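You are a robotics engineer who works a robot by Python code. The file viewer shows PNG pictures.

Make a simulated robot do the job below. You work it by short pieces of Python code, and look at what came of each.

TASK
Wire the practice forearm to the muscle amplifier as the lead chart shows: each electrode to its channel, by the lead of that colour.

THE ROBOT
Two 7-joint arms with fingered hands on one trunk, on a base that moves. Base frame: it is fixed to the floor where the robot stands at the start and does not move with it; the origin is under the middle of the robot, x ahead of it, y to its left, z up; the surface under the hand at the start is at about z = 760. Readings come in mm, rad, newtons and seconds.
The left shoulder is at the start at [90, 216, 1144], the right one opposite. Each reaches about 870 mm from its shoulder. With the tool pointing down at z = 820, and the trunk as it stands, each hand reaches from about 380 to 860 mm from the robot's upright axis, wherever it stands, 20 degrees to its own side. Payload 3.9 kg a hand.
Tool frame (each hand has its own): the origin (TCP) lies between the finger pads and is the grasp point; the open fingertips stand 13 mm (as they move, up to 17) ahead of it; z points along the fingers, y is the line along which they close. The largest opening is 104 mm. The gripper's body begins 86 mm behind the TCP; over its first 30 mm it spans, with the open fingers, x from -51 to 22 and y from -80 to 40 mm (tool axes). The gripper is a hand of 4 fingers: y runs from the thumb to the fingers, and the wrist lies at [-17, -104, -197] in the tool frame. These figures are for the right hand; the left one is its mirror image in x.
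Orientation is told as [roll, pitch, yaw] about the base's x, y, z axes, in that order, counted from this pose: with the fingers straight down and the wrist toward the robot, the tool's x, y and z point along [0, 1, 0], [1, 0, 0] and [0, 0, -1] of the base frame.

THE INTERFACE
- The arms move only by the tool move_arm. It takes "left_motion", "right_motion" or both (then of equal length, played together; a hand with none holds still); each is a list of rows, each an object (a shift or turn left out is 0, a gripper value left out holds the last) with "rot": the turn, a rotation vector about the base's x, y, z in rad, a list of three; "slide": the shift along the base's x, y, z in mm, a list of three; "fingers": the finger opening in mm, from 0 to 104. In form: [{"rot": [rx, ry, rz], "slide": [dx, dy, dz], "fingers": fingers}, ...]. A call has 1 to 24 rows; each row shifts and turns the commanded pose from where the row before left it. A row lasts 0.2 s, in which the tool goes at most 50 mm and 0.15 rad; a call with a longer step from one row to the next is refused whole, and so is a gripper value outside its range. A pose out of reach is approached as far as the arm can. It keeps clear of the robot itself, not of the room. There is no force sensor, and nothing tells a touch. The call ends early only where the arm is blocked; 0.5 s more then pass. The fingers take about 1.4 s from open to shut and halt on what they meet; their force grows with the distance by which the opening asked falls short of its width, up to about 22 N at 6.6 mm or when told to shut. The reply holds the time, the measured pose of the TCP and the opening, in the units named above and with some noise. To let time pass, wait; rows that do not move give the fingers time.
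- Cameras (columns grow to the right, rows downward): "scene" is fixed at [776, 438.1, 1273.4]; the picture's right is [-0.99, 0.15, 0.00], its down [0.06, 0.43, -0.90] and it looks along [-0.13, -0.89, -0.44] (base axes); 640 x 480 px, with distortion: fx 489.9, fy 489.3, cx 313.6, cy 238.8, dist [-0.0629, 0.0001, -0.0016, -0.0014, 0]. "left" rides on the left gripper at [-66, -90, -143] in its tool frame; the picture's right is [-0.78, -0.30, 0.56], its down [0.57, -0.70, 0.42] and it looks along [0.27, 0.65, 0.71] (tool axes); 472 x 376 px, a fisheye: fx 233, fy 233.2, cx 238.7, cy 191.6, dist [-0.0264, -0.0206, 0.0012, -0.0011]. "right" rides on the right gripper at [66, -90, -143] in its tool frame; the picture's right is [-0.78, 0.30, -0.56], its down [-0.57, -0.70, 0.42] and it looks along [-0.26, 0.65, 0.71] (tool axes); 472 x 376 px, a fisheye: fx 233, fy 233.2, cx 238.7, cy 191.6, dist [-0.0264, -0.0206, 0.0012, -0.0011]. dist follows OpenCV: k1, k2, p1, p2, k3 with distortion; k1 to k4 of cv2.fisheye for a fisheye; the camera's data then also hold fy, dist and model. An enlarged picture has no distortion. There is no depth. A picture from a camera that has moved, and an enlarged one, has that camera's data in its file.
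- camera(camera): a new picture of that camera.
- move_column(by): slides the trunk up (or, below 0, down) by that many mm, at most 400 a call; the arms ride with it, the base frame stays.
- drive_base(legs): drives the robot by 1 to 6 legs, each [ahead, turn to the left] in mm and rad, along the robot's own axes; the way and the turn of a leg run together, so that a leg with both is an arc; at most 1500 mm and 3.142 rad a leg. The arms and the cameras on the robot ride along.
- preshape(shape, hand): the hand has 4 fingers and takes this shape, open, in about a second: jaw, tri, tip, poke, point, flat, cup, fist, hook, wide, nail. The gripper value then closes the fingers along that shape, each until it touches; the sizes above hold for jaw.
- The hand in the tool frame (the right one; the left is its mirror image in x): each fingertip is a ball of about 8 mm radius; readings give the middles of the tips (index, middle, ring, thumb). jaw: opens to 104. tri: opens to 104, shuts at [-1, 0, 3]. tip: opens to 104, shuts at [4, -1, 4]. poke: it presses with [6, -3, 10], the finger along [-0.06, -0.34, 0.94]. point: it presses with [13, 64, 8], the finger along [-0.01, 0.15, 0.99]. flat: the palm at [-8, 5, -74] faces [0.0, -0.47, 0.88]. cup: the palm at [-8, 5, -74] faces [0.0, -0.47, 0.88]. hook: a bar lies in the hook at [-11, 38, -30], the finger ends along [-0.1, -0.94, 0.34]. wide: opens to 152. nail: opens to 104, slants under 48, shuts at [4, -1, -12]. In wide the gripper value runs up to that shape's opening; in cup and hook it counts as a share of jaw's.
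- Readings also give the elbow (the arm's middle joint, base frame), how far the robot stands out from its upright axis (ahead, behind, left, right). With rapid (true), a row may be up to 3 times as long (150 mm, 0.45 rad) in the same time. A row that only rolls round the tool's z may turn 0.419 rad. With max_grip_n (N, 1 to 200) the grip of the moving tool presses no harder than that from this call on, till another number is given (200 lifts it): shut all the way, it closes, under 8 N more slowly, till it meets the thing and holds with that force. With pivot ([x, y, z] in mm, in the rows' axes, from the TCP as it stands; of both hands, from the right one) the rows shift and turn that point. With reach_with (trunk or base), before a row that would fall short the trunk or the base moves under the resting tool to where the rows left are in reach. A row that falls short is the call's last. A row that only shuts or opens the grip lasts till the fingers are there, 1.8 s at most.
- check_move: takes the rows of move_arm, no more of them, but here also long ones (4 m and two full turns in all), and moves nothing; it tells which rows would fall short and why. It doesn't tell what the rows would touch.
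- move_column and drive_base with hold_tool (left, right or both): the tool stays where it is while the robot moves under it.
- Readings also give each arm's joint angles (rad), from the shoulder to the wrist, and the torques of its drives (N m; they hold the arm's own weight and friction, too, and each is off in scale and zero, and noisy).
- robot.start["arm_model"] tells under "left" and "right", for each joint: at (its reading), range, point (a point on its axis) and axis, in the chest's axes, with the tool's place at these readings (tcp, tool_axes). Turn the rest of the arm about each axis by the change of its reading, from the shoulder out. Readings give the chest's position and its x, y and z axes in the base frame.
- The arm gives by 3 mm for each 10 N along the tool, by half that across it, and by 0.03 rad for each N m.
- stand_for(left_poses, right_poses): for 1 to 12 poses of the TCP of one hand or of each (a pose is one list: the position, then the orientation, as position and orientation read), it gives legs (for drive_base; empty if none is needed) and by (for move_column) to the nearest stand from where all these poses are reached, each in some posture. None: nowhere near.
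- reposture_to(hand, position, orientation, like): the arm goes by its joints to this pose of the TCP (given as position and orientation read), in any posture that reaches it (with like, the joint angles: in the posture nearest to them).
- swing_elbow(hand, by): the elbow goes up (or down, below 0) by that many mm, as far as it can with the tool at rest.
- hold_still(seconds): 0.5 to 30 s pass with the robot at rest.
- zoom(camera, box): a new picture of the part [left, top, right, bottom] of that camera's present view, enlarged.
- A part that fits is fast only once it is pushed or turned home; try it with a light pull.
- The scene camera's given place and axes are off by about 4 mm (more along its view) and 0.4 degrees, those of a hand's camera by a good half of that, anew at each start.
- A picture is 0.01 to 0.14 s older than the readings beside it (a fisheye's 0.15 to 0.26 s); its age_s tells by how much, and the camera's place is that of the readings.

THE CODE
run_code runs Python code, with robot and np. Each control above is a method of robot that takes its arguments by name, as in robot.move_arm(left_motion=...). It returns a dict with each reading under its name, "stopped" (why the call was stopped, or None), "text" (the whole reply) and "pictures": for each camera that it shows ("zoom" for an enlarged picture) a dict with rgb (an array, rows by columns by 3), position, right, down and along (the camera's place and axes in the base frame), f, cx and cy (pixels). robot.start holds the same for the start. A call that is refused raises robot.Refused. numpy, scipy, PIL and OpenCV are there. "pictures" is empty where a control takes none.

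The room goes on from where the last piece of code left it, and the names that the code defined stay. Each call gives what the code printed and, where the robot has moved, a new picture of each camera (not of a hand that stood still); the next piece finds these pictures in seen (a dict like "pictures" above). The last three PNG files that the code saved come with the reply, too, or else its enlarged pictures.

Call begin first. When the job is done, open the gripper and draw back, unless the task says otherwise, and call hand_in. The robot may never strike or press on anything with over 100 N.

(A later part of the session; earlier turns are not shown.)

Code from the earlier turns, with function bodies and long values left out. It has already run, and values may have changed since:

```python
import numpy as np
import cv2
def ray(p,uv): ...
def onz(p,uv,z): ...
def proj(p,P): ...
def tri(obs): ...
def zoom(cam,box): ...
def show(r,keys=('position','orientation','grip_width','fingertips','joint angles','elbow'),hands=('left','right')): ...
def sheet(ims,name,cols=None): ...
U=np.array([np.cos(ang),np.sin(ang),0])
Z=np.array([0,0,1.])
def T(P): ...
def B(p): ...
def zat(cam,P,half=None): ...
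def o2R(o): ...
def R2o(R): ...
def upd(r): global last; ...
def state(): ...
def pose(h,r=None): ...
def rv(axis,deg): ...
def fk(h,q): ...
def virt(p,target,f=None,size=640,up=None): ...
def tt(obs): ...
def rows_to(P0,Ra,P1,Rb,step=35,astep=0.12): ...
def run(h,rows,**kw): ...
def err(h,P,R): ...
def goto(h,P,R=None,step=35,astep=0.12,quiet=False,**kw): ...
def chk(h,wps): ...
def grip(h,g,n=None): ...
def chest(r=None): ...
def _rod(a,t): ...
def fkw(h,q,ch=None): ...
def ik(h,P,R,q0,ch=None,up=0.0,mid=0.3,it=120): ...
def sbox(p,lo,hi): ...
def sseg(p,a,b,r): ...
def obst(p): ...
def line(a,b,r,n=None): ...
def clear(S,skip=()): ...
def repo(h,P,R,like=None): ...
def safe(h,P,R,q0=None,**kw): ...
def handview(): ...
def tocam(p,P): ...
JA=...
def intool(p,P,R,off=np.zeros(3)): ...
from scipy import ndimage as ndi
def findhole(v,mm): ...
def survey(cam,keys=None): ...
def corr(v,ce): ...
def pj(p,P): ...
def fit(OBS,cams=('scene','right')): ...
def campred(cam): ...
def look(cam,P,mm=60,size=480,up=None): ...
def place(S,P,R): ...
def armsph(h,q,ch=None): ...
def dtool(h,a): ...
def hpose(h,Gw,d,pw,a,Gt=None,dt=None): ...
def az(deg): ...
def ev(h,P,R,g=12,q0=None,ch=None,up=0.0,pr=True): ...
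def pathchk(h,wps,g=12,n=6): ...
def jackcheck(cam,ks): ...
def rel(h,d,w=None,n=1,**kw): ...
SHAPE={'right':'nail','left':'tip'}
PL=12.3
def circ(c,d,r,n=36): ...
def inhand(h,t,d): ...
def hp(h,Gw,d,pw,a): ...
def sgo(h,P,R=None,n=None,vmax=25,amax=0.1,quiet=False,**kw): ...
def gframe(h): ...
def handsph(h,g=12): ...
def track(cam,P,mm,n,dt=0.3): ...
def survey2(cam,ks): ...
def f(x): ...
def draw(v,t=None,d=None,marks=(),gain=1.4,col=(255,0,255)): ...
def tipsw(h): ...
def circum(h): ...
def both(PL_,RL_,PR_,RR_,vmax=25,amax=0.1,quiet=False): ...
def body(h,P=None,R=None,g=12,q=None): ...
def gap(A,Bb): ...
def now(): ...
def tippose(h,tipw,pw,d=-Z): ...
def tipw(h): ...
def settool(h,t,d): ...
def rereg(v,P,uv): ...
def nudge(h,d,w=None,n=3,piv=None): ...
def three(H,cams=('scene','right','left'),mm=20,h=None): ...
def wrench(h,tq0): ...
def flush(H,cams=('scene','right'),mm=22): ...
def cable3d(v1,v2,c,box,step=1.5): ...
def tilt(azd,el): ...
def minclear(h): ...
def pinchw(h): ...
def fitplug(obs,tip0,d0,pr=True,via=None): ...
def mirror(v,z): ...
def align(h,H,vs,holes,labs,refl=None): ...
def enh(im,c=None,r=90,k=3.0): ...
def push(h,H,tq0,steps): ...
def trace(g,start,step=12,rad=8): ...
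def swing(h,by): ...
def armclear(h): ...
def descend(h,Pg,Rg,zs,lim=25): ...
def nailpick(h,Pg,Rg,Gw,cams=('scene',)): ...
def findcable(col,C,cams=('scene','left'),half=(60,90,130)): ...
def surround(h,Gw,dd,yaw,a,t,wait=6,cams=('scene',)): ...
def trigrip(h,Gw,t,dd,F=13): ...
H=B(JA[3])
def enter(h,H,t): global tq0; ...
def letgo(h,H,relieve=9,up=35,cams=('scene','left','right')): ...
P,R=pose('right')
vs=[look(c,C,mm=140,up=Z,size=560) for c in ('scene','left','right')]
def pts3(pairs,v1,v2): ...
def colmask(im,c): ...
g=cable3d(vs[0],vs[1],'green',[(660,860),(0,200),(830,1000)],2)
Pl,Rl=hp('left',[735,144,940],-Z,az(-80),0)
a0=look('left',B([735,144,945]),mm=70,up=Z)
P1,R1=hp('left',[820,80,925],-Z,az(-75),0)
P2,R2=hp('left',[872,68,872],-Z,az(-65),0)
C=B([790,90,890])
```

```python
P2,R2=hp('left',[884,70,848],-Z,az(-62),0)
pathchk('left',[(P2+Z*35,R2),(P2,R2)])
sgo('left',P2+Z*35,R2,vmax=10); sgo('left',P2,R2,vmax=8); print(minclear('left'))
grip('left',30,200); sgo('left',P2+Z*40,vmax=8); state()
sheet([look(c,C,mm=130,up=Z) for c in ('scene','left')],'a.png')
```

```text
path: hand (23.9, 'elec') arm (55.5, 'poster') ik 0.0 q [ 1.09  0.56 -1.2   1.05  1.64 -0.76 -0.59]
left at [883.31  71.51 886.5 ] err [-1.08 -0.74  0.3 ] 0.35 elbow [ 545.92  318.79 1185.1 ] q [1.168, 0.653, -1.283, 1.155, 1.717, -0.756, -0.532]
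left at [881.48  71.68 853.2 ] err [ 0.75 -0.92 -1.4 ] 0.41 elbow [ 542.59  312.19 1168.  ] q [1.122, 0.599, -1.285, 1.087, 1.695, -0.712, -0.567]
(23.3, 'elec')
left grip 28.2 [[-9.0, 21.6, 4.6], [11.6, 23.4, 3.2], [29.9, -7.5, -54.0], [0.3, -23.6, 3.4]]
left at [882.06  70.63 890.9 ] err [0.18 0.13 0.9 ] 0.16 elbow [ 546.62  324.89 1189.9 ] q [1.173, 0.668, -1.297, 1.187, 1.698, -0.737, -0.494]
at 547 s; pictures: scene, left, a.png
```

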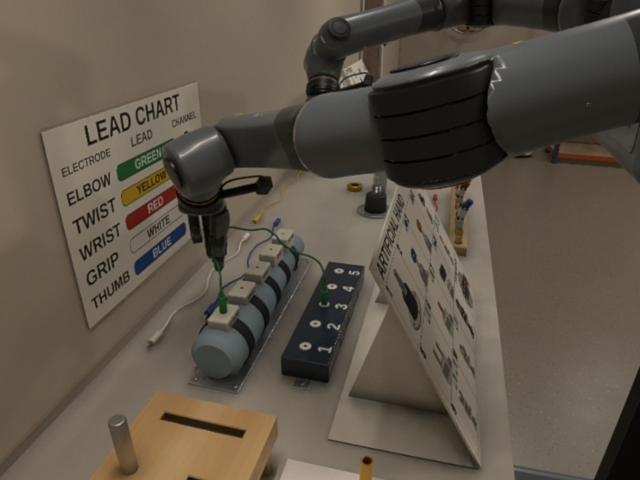

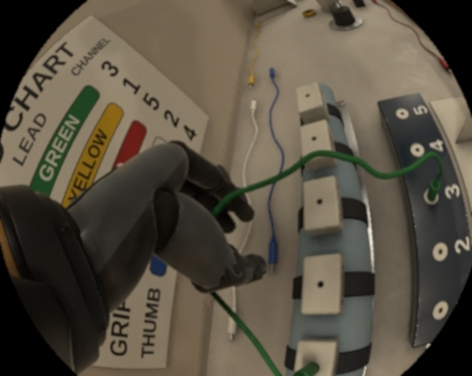

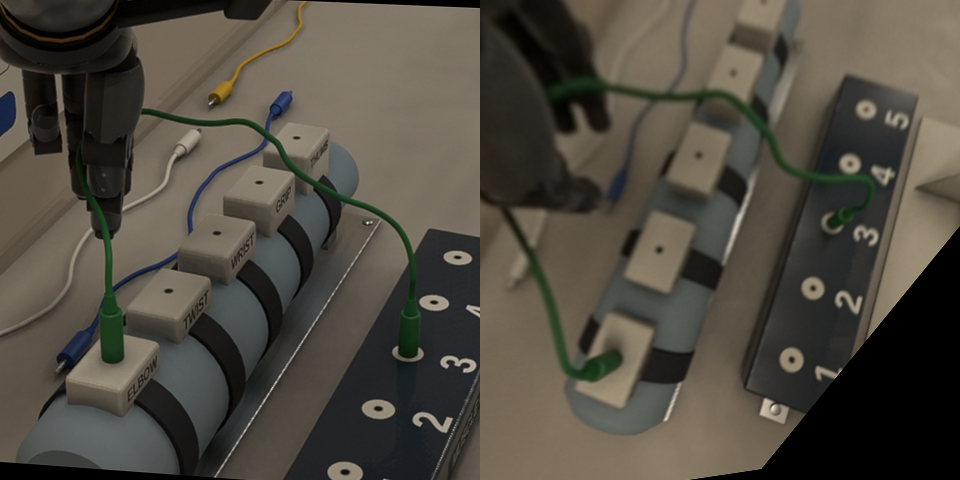

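```python
grip('left',45)
sgo('left',P2+Z*90,vmax=10); a0=look('scene',C,mm=130,up=Z)
sgo('left',P2+Z*130,vmax=10); state()
vs=[look(c,C,mm=130,up=Z) for c in ('scene','left')]
sheet([a0]+vs,'a.png')
```

```text
left grip 45.0 [[-9.8, 29.7, 4.7], [11.2, 30.3, 4.1], [29.9, -7.5, -54.0], [-0.1, -32.8, 2.7]]
left at [881.62  70.87 941.  ] err [ 0.61 -0.11  0.8 ] 0.29 elbow [ 543.44  341.52 1214.9 ] q [1.236, 0.745, -1.288, 1.288, 1.709, -0.787, -0.422]
left at [880.13  72.29 974.7 ] err [ 2.11 -1.53  7.1 ] 0.4 elbow [ 544.76  350.19 1227.1 ] q [1.262, 0.794, -1.257, 1.347, 1.712, -0.827, -0.382]
at 553 s; pictures: scene, left, a.png
```

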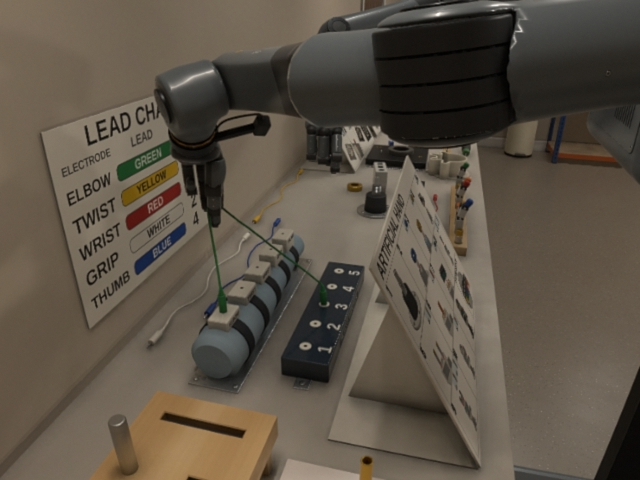

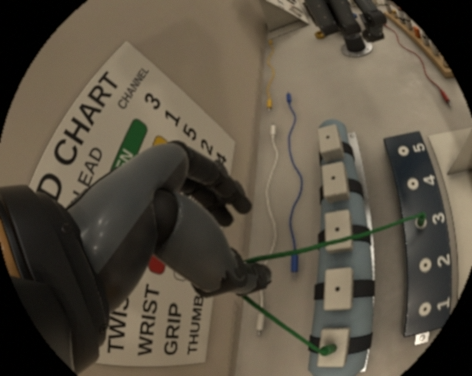

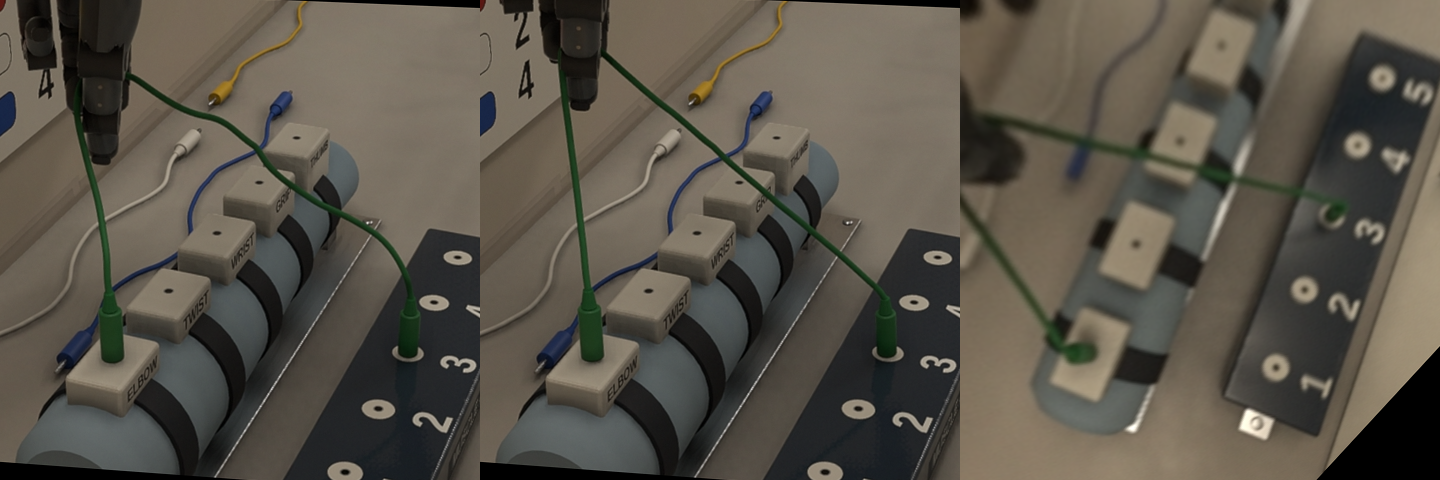

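```python
rel('left',[0,0,-55],n=4); state(); grip('left',70)
P,R=pose('left'); tip=tipsw('left')[3]
a0=look('scene',tip+Z*20,mm=60,up=Z); a1=look('left',tip+Z*20,mm=60,up=Z); a2=look('right',tip+Z*20,mm=70,up=Z)
sheet([draw(v) for v in (a0,a1,a2)],'a.png'); sheet(flush(B(JA[3]),('scene',))+flush(B(JA['ELBOW']),('scene',)),'b.png')
```

```text
left grip 70.0 [[-10.4, 42.0, 3.5], [10.4, 41.5, 4.3], [29.9, -7.5, -54.0], [-0.3, -44.0, 3.4]]
at 555 s; pictures: scene, left, a.png, b.png
```

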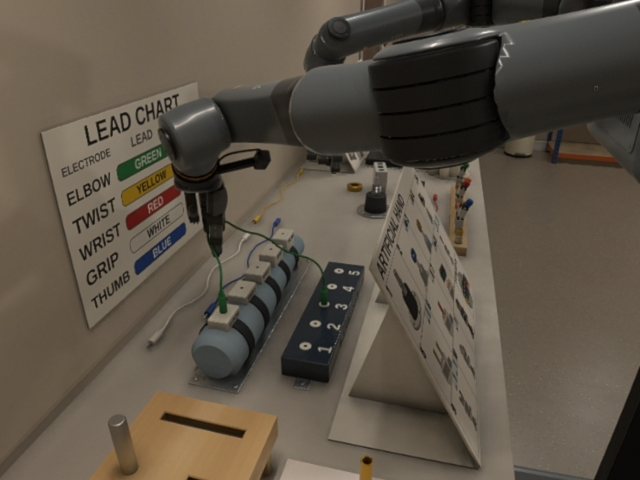

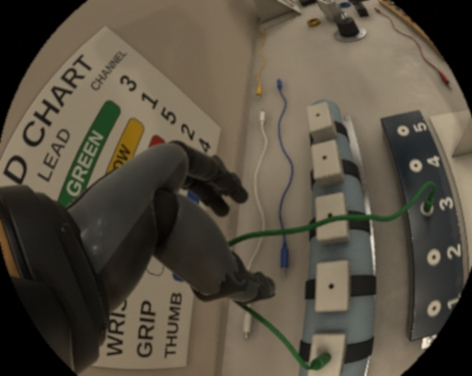

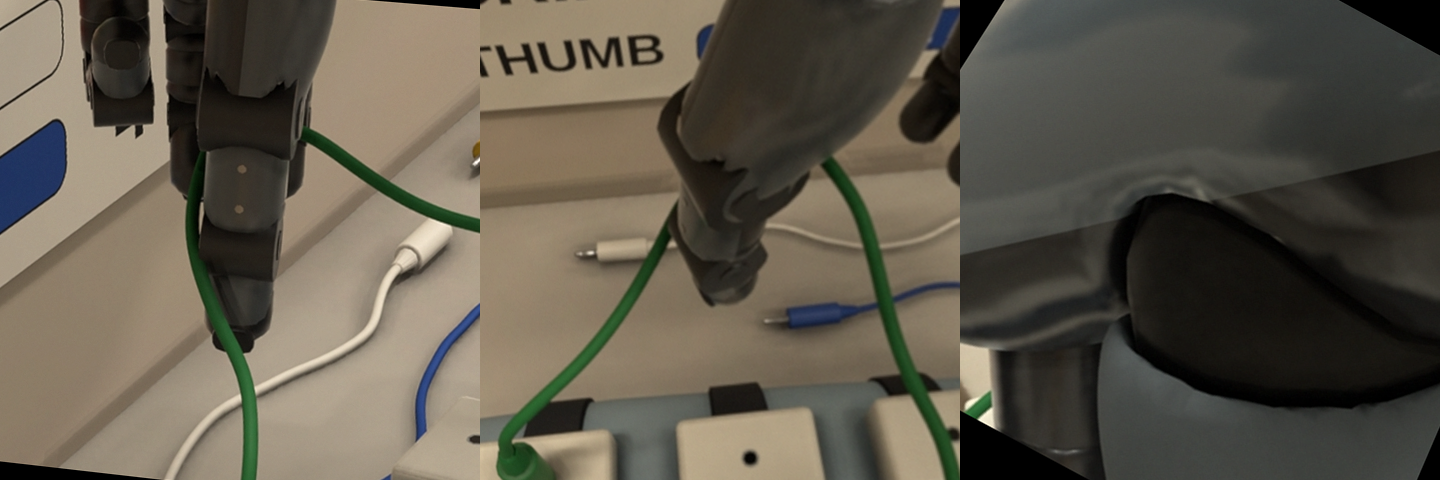

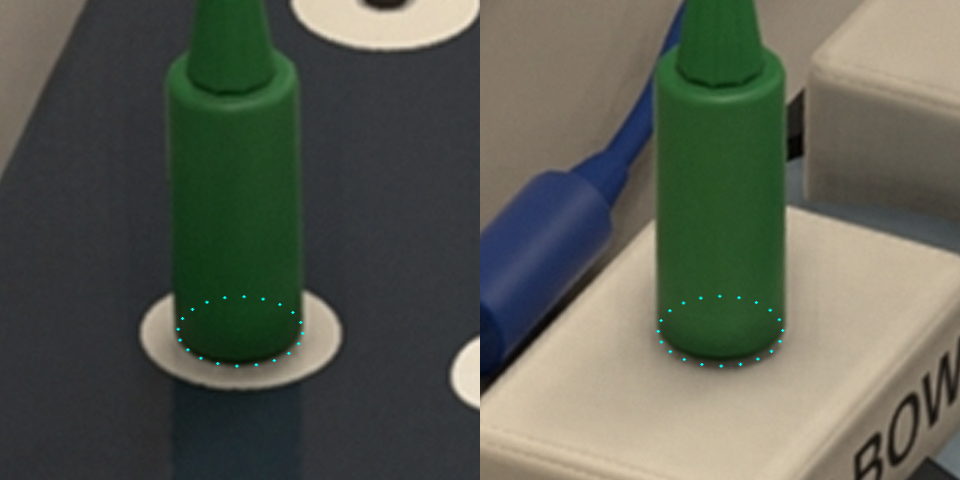

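```python
P,R=pose('left'); sgo('left',P+B([-45,8,0]),vmax=8); state(); tip=tipsw('left')[3]
a0=look('scene',tip+Z*20,mm=80,up=Z); a1=look('left',tip+Z*20,mm=80,up=Z)
sgo('left',P+B([-50,8,30]),vmax=8); state()
a2=look('scene',tip+Z*20,mm=80,up=Z); a3=look('left',tip+Z*20,mm=80,up=Z)
sheet([draw(v) for v in (a0,a1,a2,a3)],'a.png',2)
```

```text
left at [837.46  78.85 927.3 ] err [-0.06  0.48 -0.8 ] 0.06 elbow [ 526.    377.65 1215.4 ] q [1.178, 0.885, -1.326, 1.541, 1.604, -0.709, -0.283]
left at [833.17  78.92 956.3 ] err [-0.76  0.4   0.2 ] 0.06 elbow [ 522.78  388.69 1234.6 ] q [1.215, 0.932, -1.319, 1.602, 1.618, -0.737, -0.248]
at 560 s; pictures: scene, left, a.png
```

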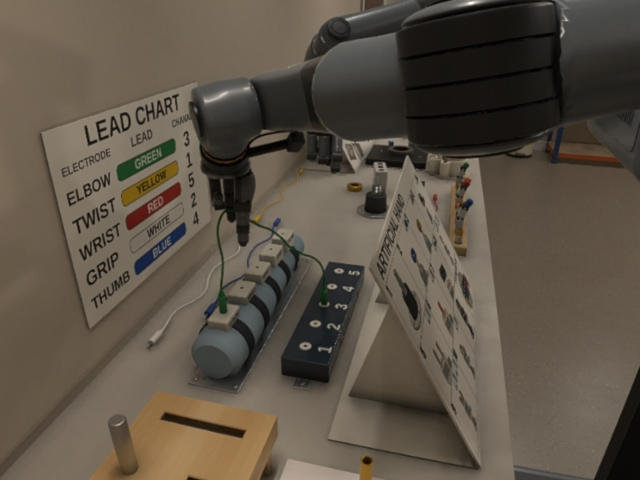

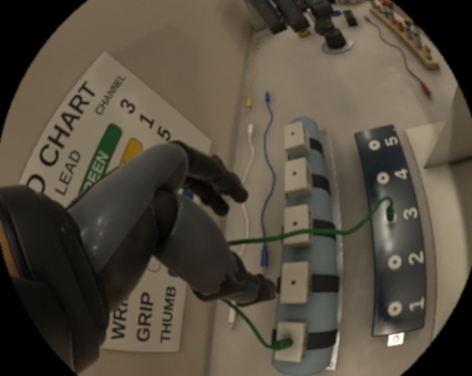

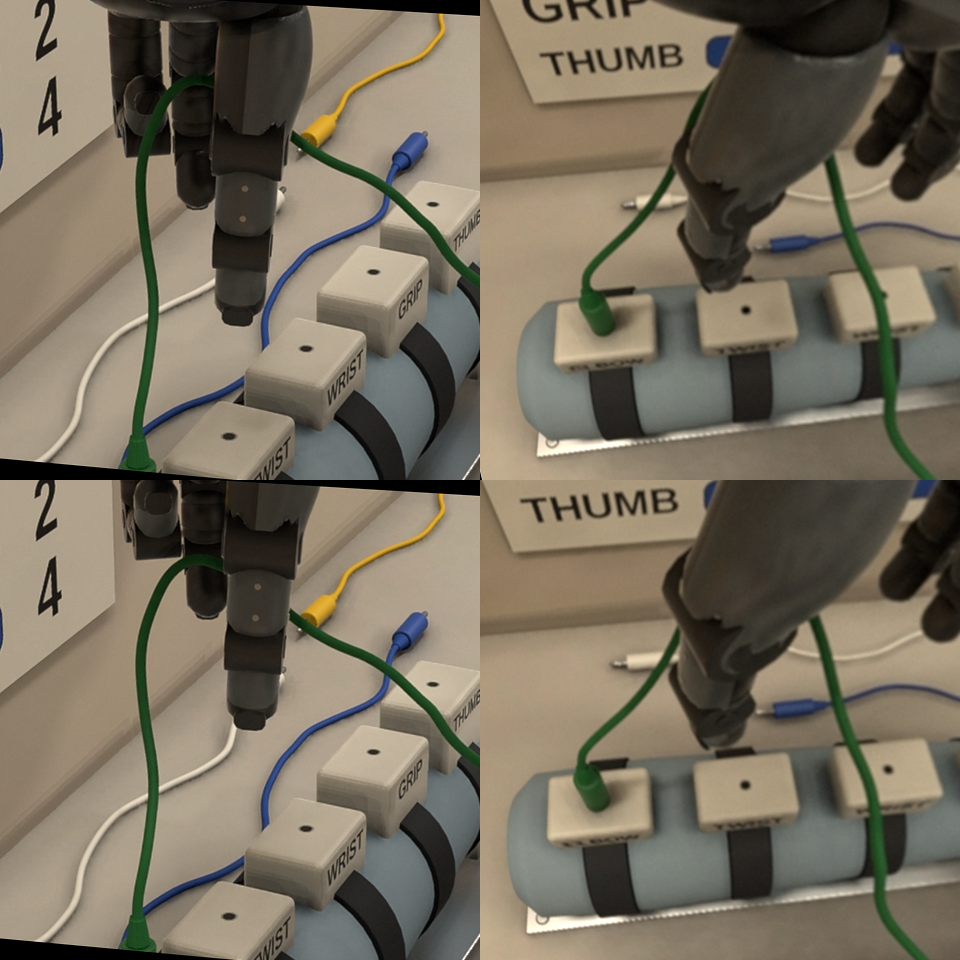

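```python
R=pose('left')[1]
def Gpose(h,G,R): return B(G)-R@gframe(h)[0],R
w1=Gpose('left',[880,62,905],R); w2=Gpose('left',[905,56,850],R)
pathchk('left',[w1,w2],70)
sgo('left',*w1,vmax=10); a0=look('scene',C,mm=130,up=Z)
sgo('left',*w2,vmax=8); state(); print(minclear('left'))
sheet([a0]+[look(c,C,mm=130,up=Z) for c in ('scene','left')],'a.png')
```

```text
path: hand (32.3, 'arm') arm (61.5, 'poster') ik 0.0 q [ 1.13  0.44 -1.17  0.85  1.68 -0.79 -0.69]
left at [876.07  63.4  908.7 ] err [ 2.16 -0.64  0.09] 0.0 elbow [ 541.09  329.99 1198.7 ] q [1.189, 0.696, -1.293, 1.251, 1.674, -0.747, -0.438]
left at [905.66  56.98 854.2 ] err [-2.44 -0.22 -0.41] 0.0 elbow [ 553.67  265.71 1165.1 ] q [1.154, 0.445, -1.22, 0.84, 1.738, -0.773, -0.7]
(43.1, 'arm')
at 566 s; pictures: scene, left, a.png
```

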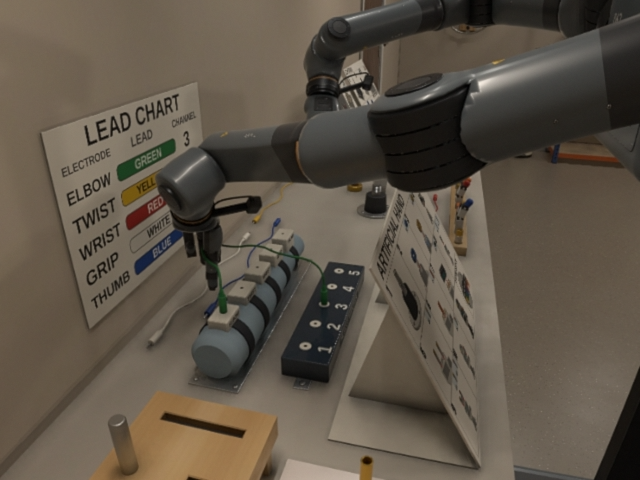

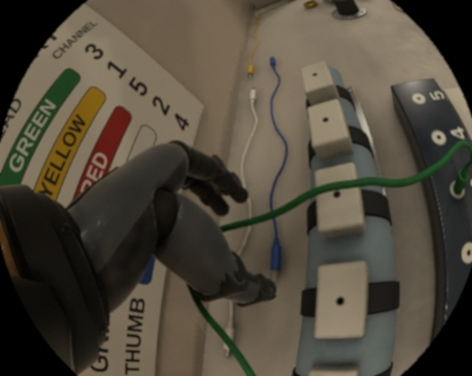

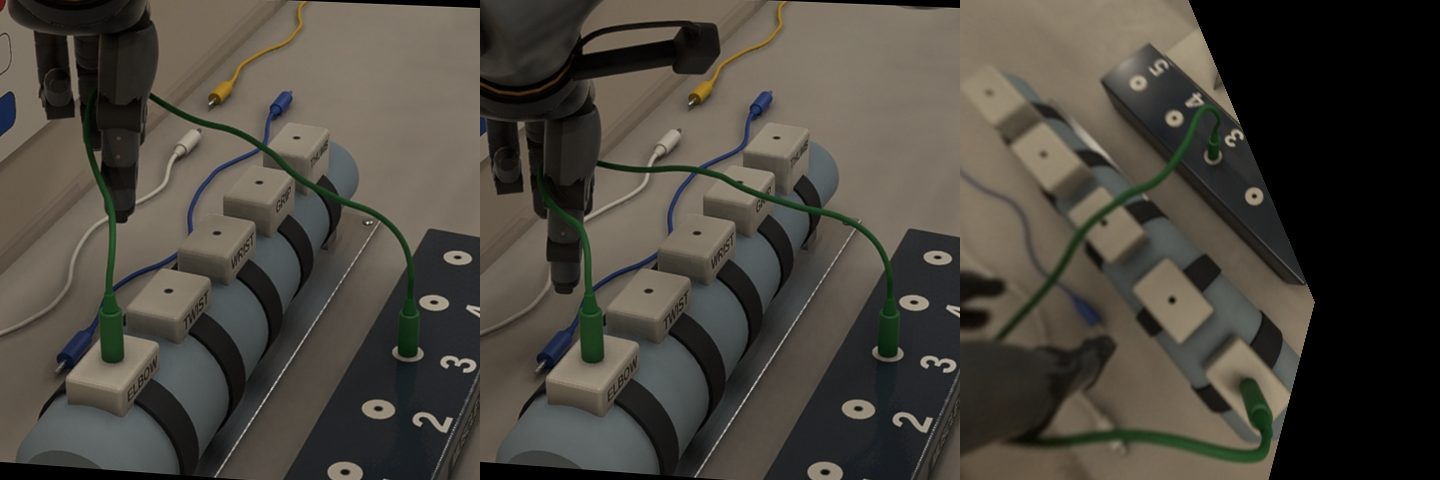

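```python
w3=Gpose('left',[918,68,822],R); pathchk('left',[w3],70); r=chk('left',[w3])
sgo('left',*w3,vmax=6); state(); print(minclear('left')); a0=look('scene',C,mm=130,up=Z)
w4=Gpose('left',[895,72,865],R); w5=Gpose('left',[850,80,900],R); pathchk('left',[w4,w5],70)
sgo('left',*w4,vmax=8); sgo('left',*w5,vmax=8); state()
sheet([a0]+[look(c,C,mm=130,up=Z) for c in ('scene','left')],'a.png')
```

```text
path: hand (27.6, 'arm') arm (54.3, 'poster') ik 4.9 q [ 1.18  0.17 -0.87  0.31  1.61 -0.89 -1.04]
every row is in reach
left fingertips at the last pose, as now bent (base frame): [[857.0, -349.0, 822.0], [879.0, -347.0, 822.0], [893.0, -296.0, 880.0], [861.0, -262.0, 823.0]]
left at [913.27  67.98 825.5 ] err [2.95 0.78 0.29] 0.06 elbow [ 554.54  207.42 1158.7 ] q [1.178, 0.232, -1.084, 0.41, 1.794, -0.843, -0.998]
(35.2, 'arm')
path: hand (25.2, 'arm') arm (58.9, 'poster') ik 0.0 q [ 1.08  0.8  -1.22  1.43  1.55 -0.76 -0.36]
left at [892.07  72.96 869.6 ] err [ 1.15 -0.2  -0.81] 0.0 elbow [ 552.01  300.49 1184.6 ] q [1.194, 0.588, -1.346, 1.026, 1.817, -0.714, -0.628]
left at [849.64  80.72 902.5 ] err [-1.42  0.04  1.29] 0.06 elbow [ 537.72  359.98 1220.6 ] q [1.229, 0.826, -1.436, 1.421, 1.717, -0.635, -0.38]
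at 574 s; pictures: scene, left, a.png
```

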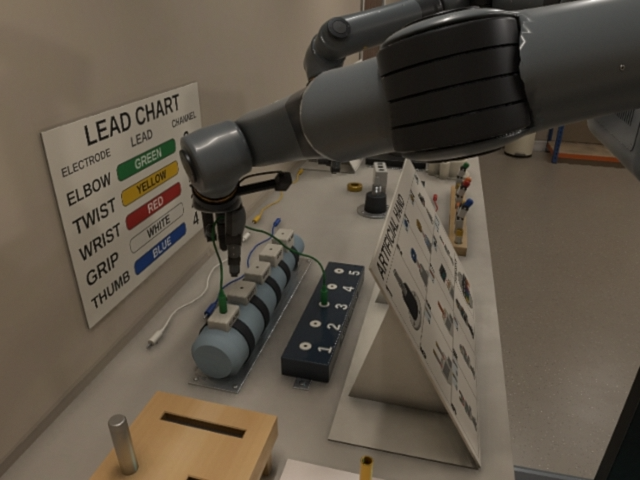

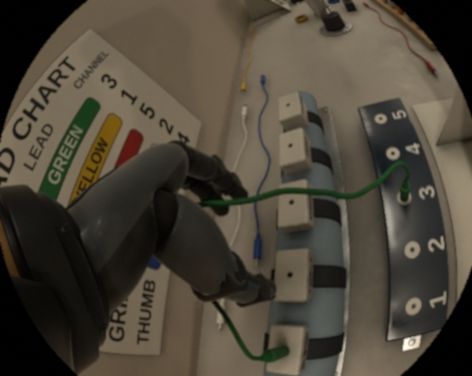

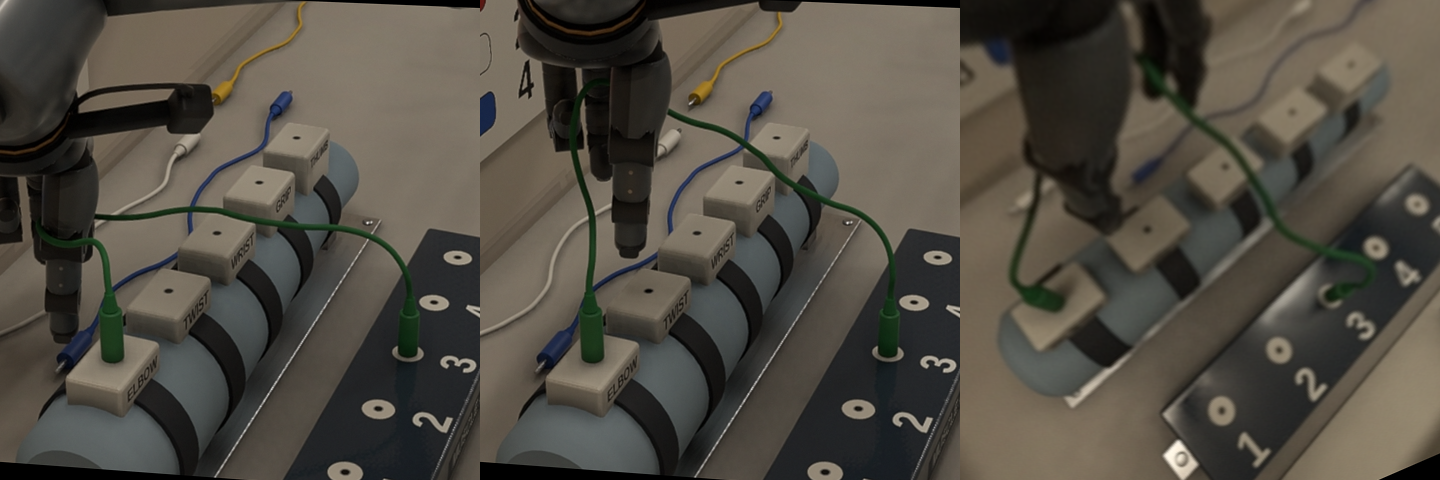

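```python
ims=[]
for G in ([830,80,925],[826,80,960]):
    sgo('left',*Gpose('left',G,R),vmax=8); ims.append(look('scene',C+Z*40,mm=130,up=Z))
sheet(ims,'a.png')
```

```text
left at [829.65  81.2  930.5 ] err [-1.43 -0.44 -1.71] 0.0 elbow [ 525.2   382.44 1240.6 ] q [1.255, 0.925, -1.447, 1.585, 1.66, -0.634, -0.265]
left at [822.26  82.86 962.6 ] err [ 1.96 -2.1   1.19] 0.0 elbow [ 521.67  388.97 1257.9 ] q [1.3, 0.977, -1.442, 1.653, 1.674, -0.663, -0.227]
at 578 s; pictures: scene, left, a.png
```

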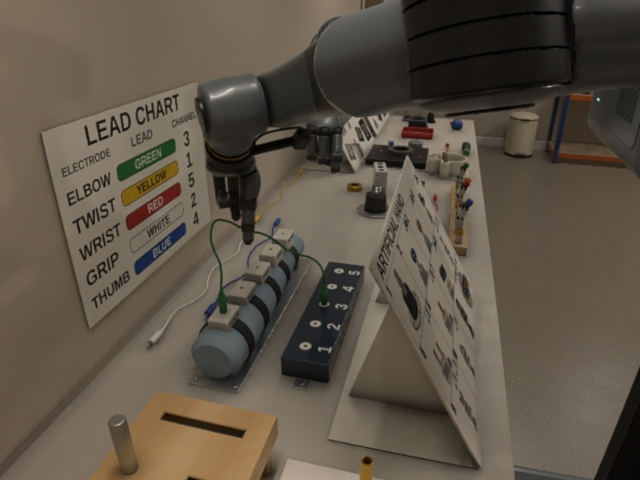

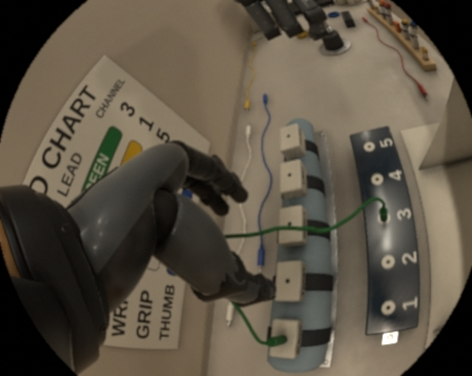

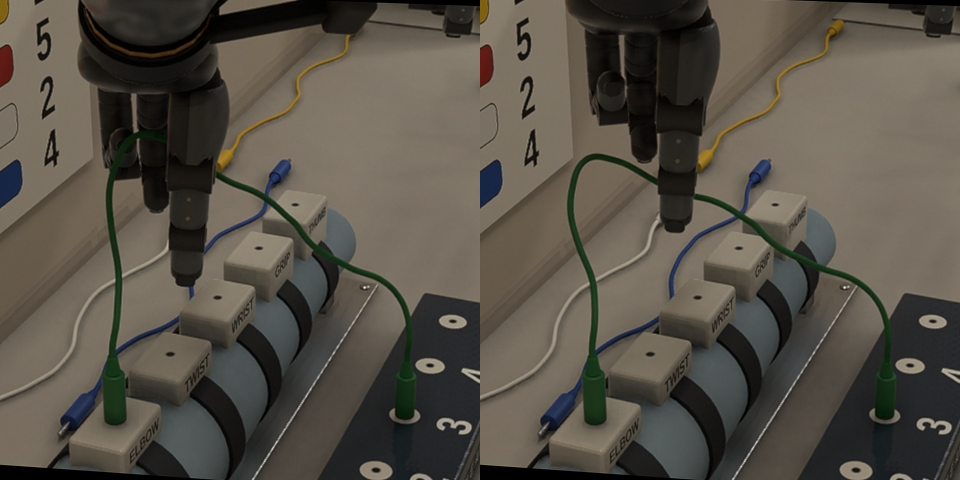

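```python
sgo('left',*Gpose('left',[820,82,1010],R),vmax=10); a0=look('scene',C+Z*40,mm=130,up=Z)
PARKL=hp('left',[790,260,1130],-Z,az(-50),5)
sgo('left',*Gpose('left',[810,110,1080],R)); sgo('left',*PARKL)
grip('right',23)
Pv,Rv=hp('right',[900,-350,960],az(-90),az(15),90)
pathchk('right',[(Pv,Rv)]); sgo('right',Pv,Rv)
r=upd(robot.move_column(by=-55)); state(); now()
Cb=B([931,-350,765])
vs=[look(c,Cb,mm=45,up=Z) for c in ('scene','right')]
sheet([a0]+[draw(v) for v in vs],'a.png')
```

```text
left at [ 820.65   80.3  1013.7 ] err [-2.43  2.46  0.09] 0.0 elbow [ 516.4   399.21 1278.8 ] q [1.353, 1.037, -1.386, 1.714, 1.707, -0.744, -0.195]
left at [ 806.49  111.21 1084.2 ] err [ 1.73 -0.45 -0.41] 0.0 elbow [ 490.44  425.15 1310.3 ] q [1.407, 1.182, -1.302, 1.803, 1.82, -0.857, -0.229]
left at [ 789.1   261.34 1133.7 ] err [-0.73 -0.74  0.19] 0.38 elbow [ 412.16  472.63 1331.5 ] q [1.358, 1.504, -1.203, 1.773, 2.08, -1.002, -0.361]
right grip 23.2 [[8.3, 16.7, -12.1], [-11.3, -2.9, -46.8], [-30.6, -7.3, -54.3], [1.2, -19.0, -13.6]]
path: hand (52.5, 'wall') arm (168.6, 'poster') ik 0.0 q [ 1.28  1.22 -1.7   1.51  0.9  -0.67  1.33]
right at [ 901.54 -353.94  946.8 ] err [-1.16 -0.56  0.06] 0.43 elbow [ 484.62 -432.45 1292.4 ] q [1.377, 1.206, -1.857, 1.513, 0.906, -0.618, 1.414]
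left hand [(155.1, 'wall'), (176.9, 'poster')] arm [(233.9, 'poster'), (243.5, 'wall')]
right hand [(53.3, 'wall'), (137.1, 'table')] arm [(176.3, 'poster'), (209.8, 'knob')]
between 317
at 594 s; pictures: scene, right, left, a.png
```

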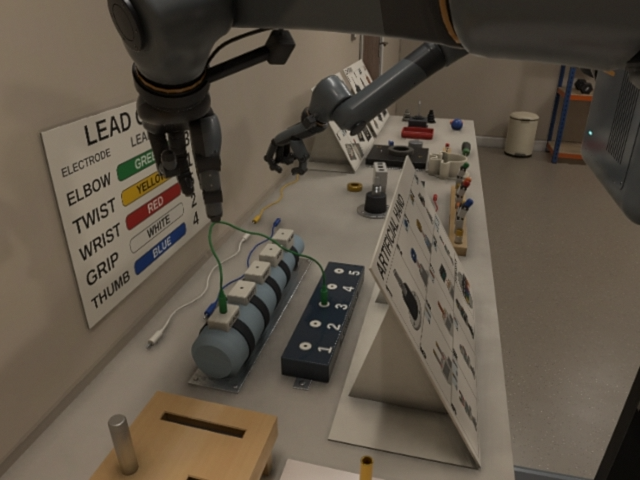

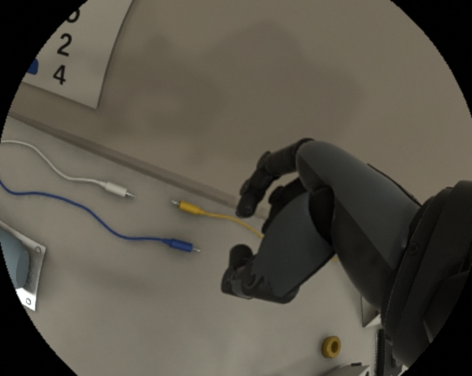

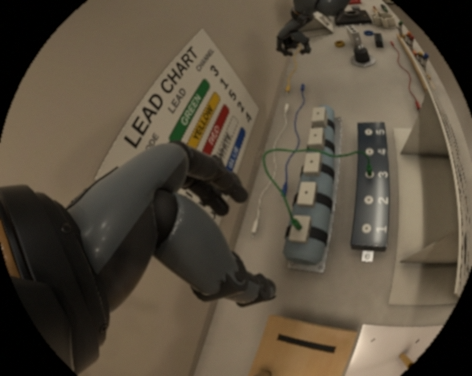

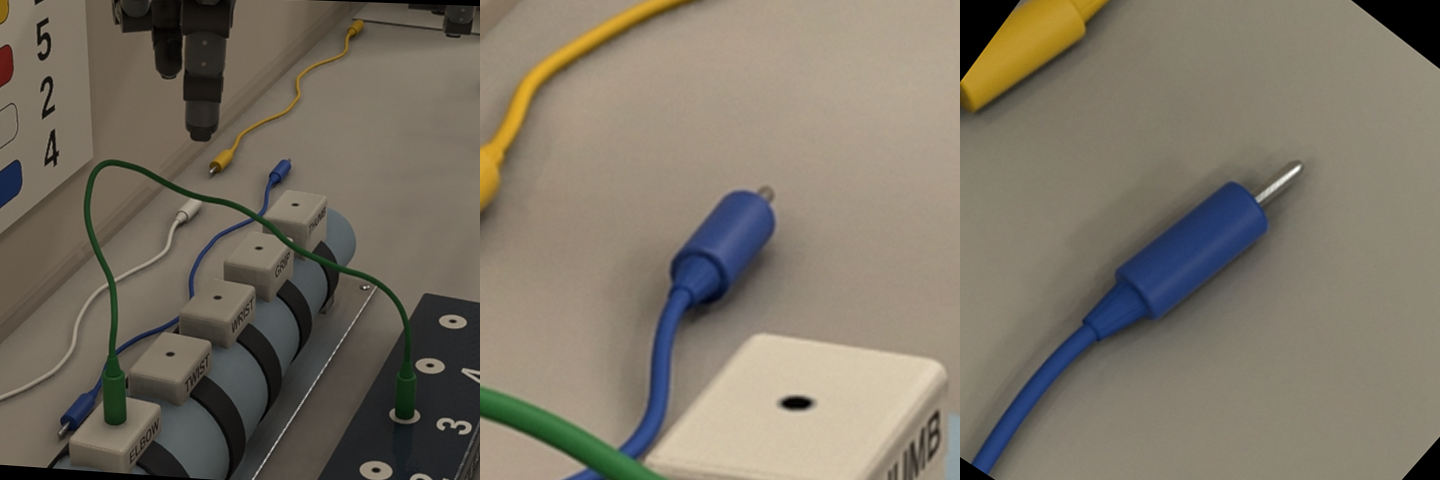

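```python
t,dd=fitplug([(vs[0],dict(tip=(286,193),rear=(219,279),relief=(202,297))),(vs[1],dict(tip=(337,168),face=(285,206),rear=(176,295),relief=(131,331)))],Cb,az(-90))
def pickpose(h,t,dd,a,s=15,z=768.5):
    dh=dd.copy(); dh[2]=0; dh/=np.linalg.norm(dh); Gw=t-dd*(PL+s); Gw[2]=z
    sg=(1 if h=='right' else -1)*(1 if a<0 else -1)
    return (Gw,)+hpose(h,Gw,dh,sg*np.cross(dh,Z),a)
Gw,Pg,Rg=pickpose('right',t,dd,90); ev('right',Pg,Rg,23)
if descend('right',Pg,Rg,[50,10]):
    state(); vs=[look(c,Gw,mm=40,up=Z) for c in ('scene','right')]; sheet([draw(v,t,dd,tipsw('right')) for v in vs],'a.png')
```

```text
fit res [-0.3 -0.3 -0.2 -0.3 -0.3  0.2 -0.2  0.4  0.4  0.3  0.2  0.1  0.5 -0.2] tip [ 930.69 -373.39  765.3 ] dir [ 0.03 -1.    0.02] 
q [ 1.04  0.82 -1.66  0.96  0.83 -0.45  1.29] e 0.0 hand [(-1.4, 'table'), (18.6, 'wall'), (110.5, 'arm')] arm [(101.1, 'table'), (135.3, 'arm')]
50 (150.1, 'table') [ 515.78 -388.57 1169.6 ]
10 (111.6, 'table') [ 522.25 -370.53 1141.8 ]
at 598 s; pictures: scene, right, a.png
```

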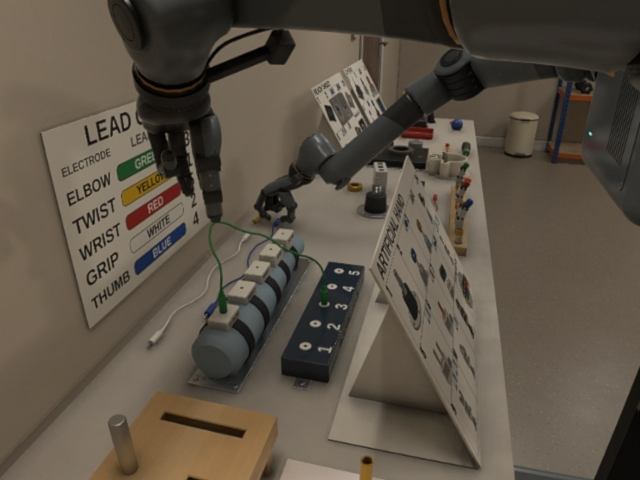

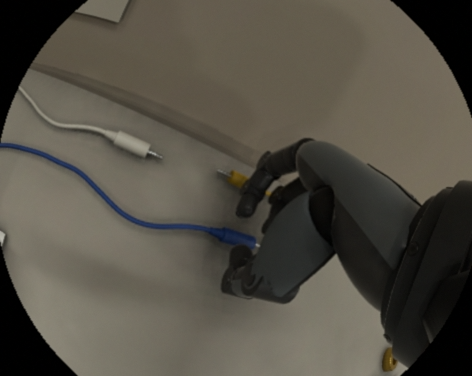

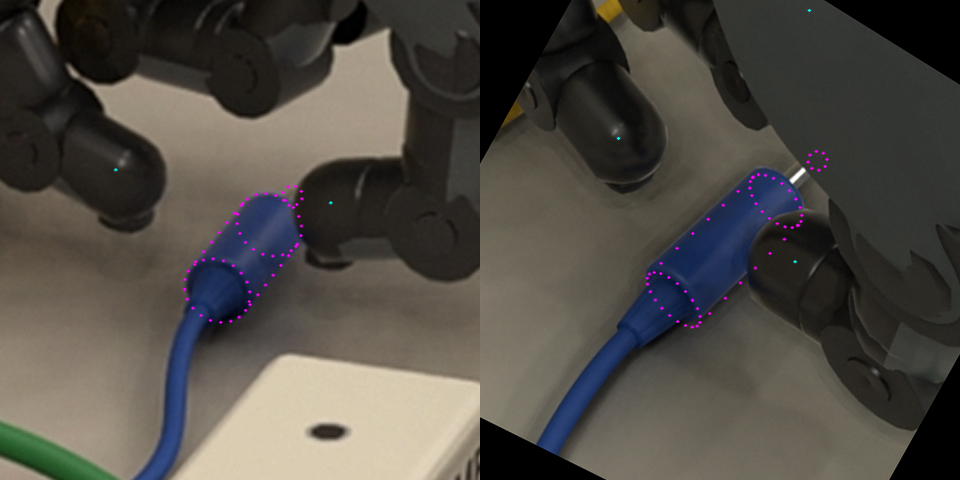

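```python
print(T(err('right',Pg,Rg)[0]))
nailpick('right',Pg-U*0.7,Rg,Gw)
```

```text
[ -1.52  -0.45 -10.34]
down [-0.49  0.14  1.64]
right grip 7.2 [[8.4, 7.4, -11.9], [-10.3, -3.0, -49.3], [-29.6, -6.6, -58.5], [0.7, -14.1, -13.7]]
5.0 [[8.0, 8.3, -10.4], [-11.4, -3.6, -55.0], [-30.0, -5.8, -62.7], [1.2, -14.9, -13.3]]
right grip 4.4 [[7.8, 7.3, -12.0], [-11.0, -0.9, -57.6], [-29.5, -5.2, -64.3], [-0.5, -13.4, -13.0]]
at 603 s; pictures: scene, right, a.png
```

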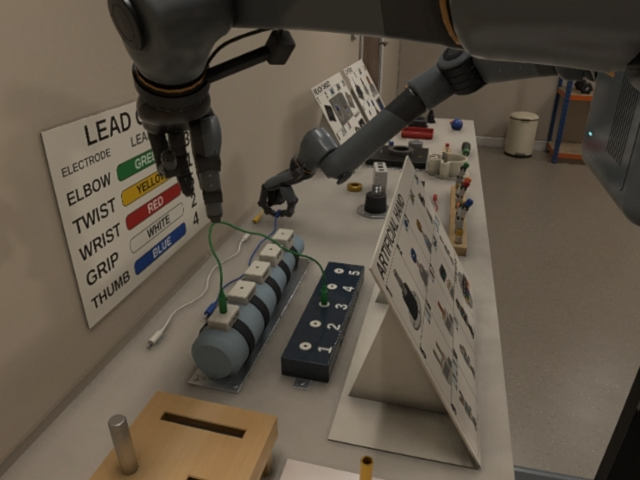

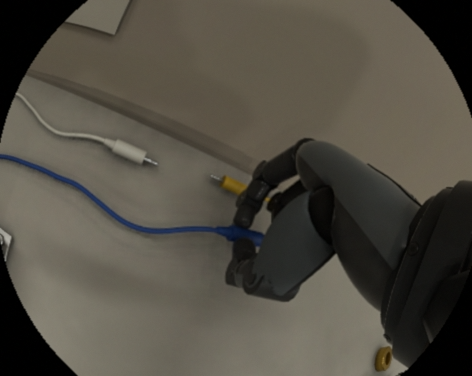

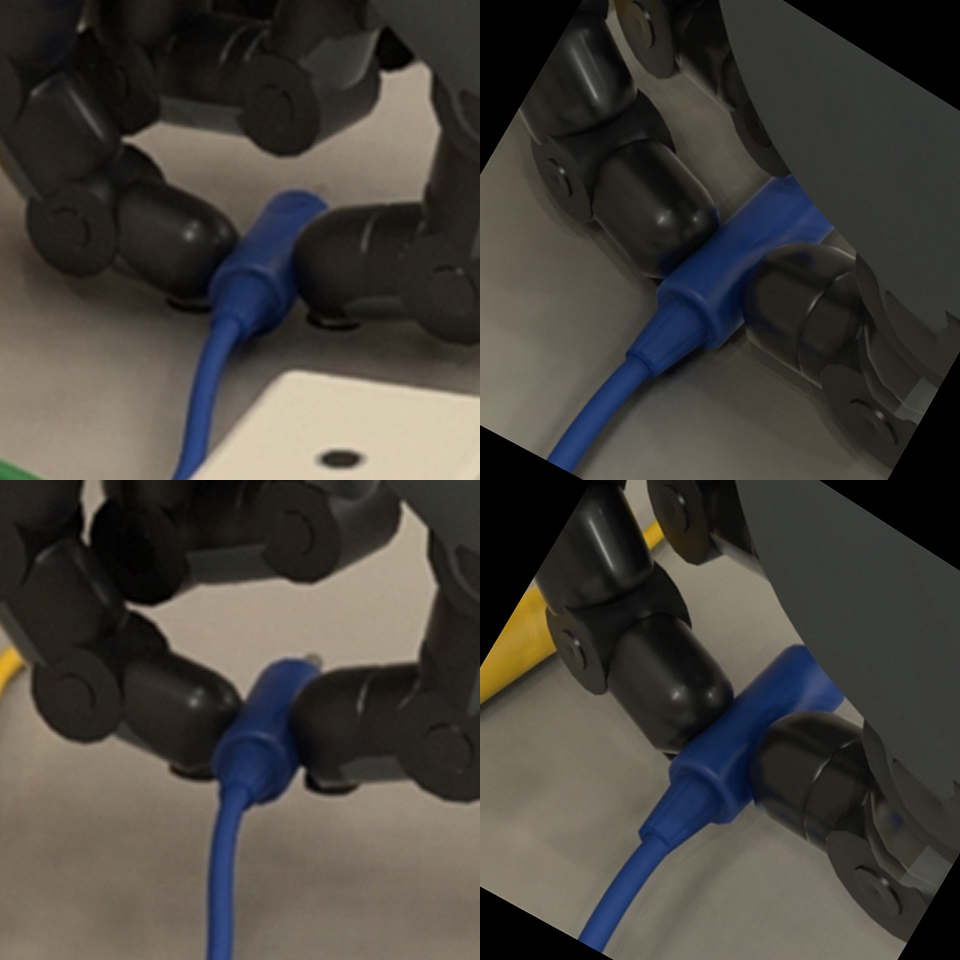

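```python
P1,R1=hp('right',[905,-350,1000],tilt(-90,10),U,90)
pathchk('right',[(P1,R1)]); sgo('right',P1,R1,vmax=20)
upd(robot.move_column(by=60)); 
P2,R2=hp('right',[880,-330,1260],tilt(-75,25),az(15),90)
pathchk('right',[(P2,R2)]); chk('right',[(P2,R2)]); sgo('right',P2,R2,vmax=18)
a0=look('scene',B([880,-280,960]),mm=260,up=Z)
P3,R3=hp('right',[810,-200,1385],tilt(-65,25),az(25),90)
pathchk('right',[(P3,R3)]); chk('right',[(P3,R3)]); sheet([a0],'a.png')
```

```text
path: hand (27.7, 'wall') arm (158.2, 'table') ik 0.0 q [ 1.42  1.26 -1.66  1.61  0.93 -0.93  1.21]
right at [ 905.05 -358.18  987.5 ] err [0.33 1.47 0.34] 0.17 elbow [ 477.15 -429.62 1274.9 ] q [1.534, 1.262, -1.819, 1.611, 0.963, -0.874, 1.255]
path: hand (52.8, 'wall') arm (211.8, 'wall') ik 0.0 q [ 1.8   1.41 -1.64  1.78  1.09 -1.15  0.76]
every row is in reach
right fingertips at the last pose, as now bent (base frame): [[682.0, -657.0, 1259.0], [668.0, -650.0, 1306.0], [658.0, -662.0, 1320.0], [660.0, -655.0, 1260.0]]
right at [ 884.86 -338.88 1250.1 ] err [-2.   -0.32 -0.11] 0.09 elbow [ 434.08 -437.77 1402.8 ] q [1.876, 1.407, -1.744, 1.775, 1.112, -1.112, 0.775]
path: hand (86.1, 'wall') arm (249.1, 'wall') ik 0.0 q [ 2.06  1.34 -1.5   1.89  1.33 -1.38  0.7 ]
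every row is in reach
right fingertips at the last pose, as now bent (base frame): [[669.0, -508.0, 1384.0], [653.0, -503.0, 1431.0], [646.0, -517.0, 1445.0], [647.0, -509.0, 1385.0]]
at 613 s; pictures: scene, right, left, a.png
```

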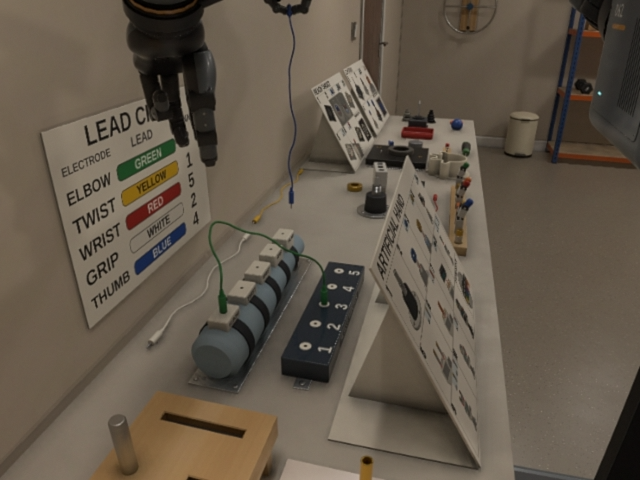

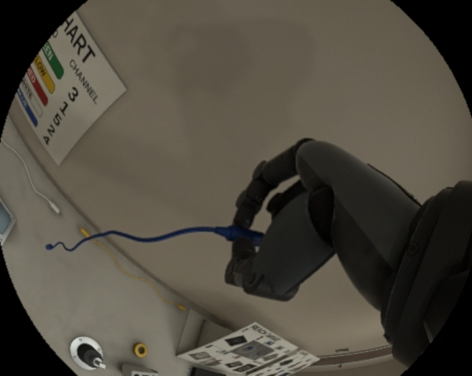

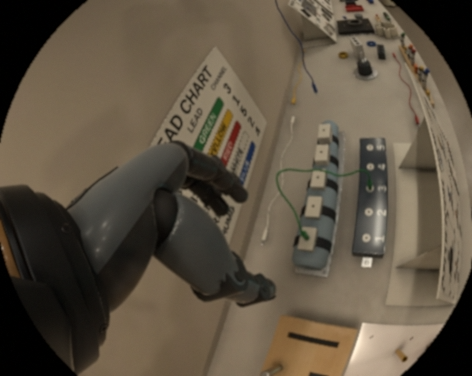

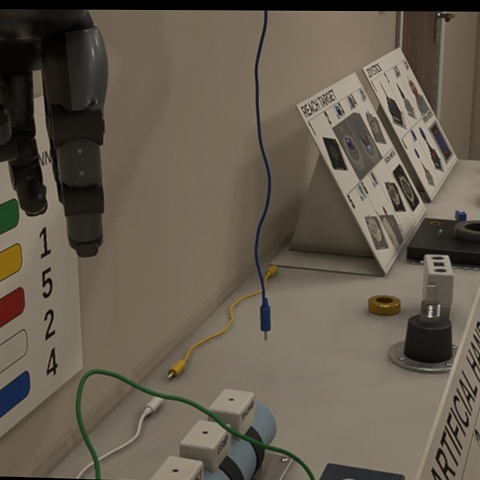

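```python
P3,R3=hp('right',[810,-190,1410],tilt(-65,25),az(25),90)
pathchk('right',[(P3,R3)]); sgo('right',P3,R3,n=23)
grip('left',30,200)
Pl,Rl=hp('left',[850,-70,1045],-Z,az(-50),15)
pathchk('left',[(Pl,Rl)],30); print(gap(body('left',Pl,Rl),body('right'))); sgo('left',Pl,Rl)
upd(robot.hold_still(seconds=15))
def locate(col,C,cams,half=(50,60,50)):
    vs=[look(c,C,mm=90,up=Z) for c in cams]; c=T(C)
    g=cable3d(vs[0],vs[1],col,[(c[i]-half[i],c[i]+half[i]) for i in range(3)],2)
    if len(g)<10: print('not found'); return C
    z0=np.percentile(g[:,2],2); return B(np.median(g[g[:,2]<z0+25],0))
Gd=locate('blue',B([795,-150,1020]),('scene','left')); print(T(Gd))
vs=[look(c,Gd,mm=40,up=Z) for c in ('scene','left')]; sheet([draw(v) for v in vs],'a.png')
```

```text
path: hand (86.1, 'wall') arm (248.9, 'wall') ik 0.0 q [ 2.1   1.29 -1.49  1.82  1.37 -1.42  0.67]
right at [ 814.31 -198.3  1401.2 ] err [ 0.11 -0.27 -1.21] 0.37 elbow [ 436.86 -398.19 1457.3 ] q [2.161, 1.297, -1.56, 1.834, 1.391, -1.391, 0.677]
left grip 29.7 [[-9.0, 22.0, 4.1], [10.6, 22.0, 4.4], [29.9, -7.5, -54.0], [-0.8, -22.5, 2.8]]
path: hand (84.4, 'wall') arm (177.3, 'wall') ik 0.0 q [ 1.45  0.6  -1.32  1.3   1.76 -0.83  0.11]
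206.1880014490169
left at [ 850.58  -70.76 1048.6 ] err [-1.68  1.79  0.38] 0.57 elbow [ 570.43  281.73 1274.4 ] q [1.473, 0.607, -1.351, 1.309, 1.782, -0.81, 0.122]
[ 785. -168. 1008.]
at 641 s; pictures: scene, right, left, a.png
```

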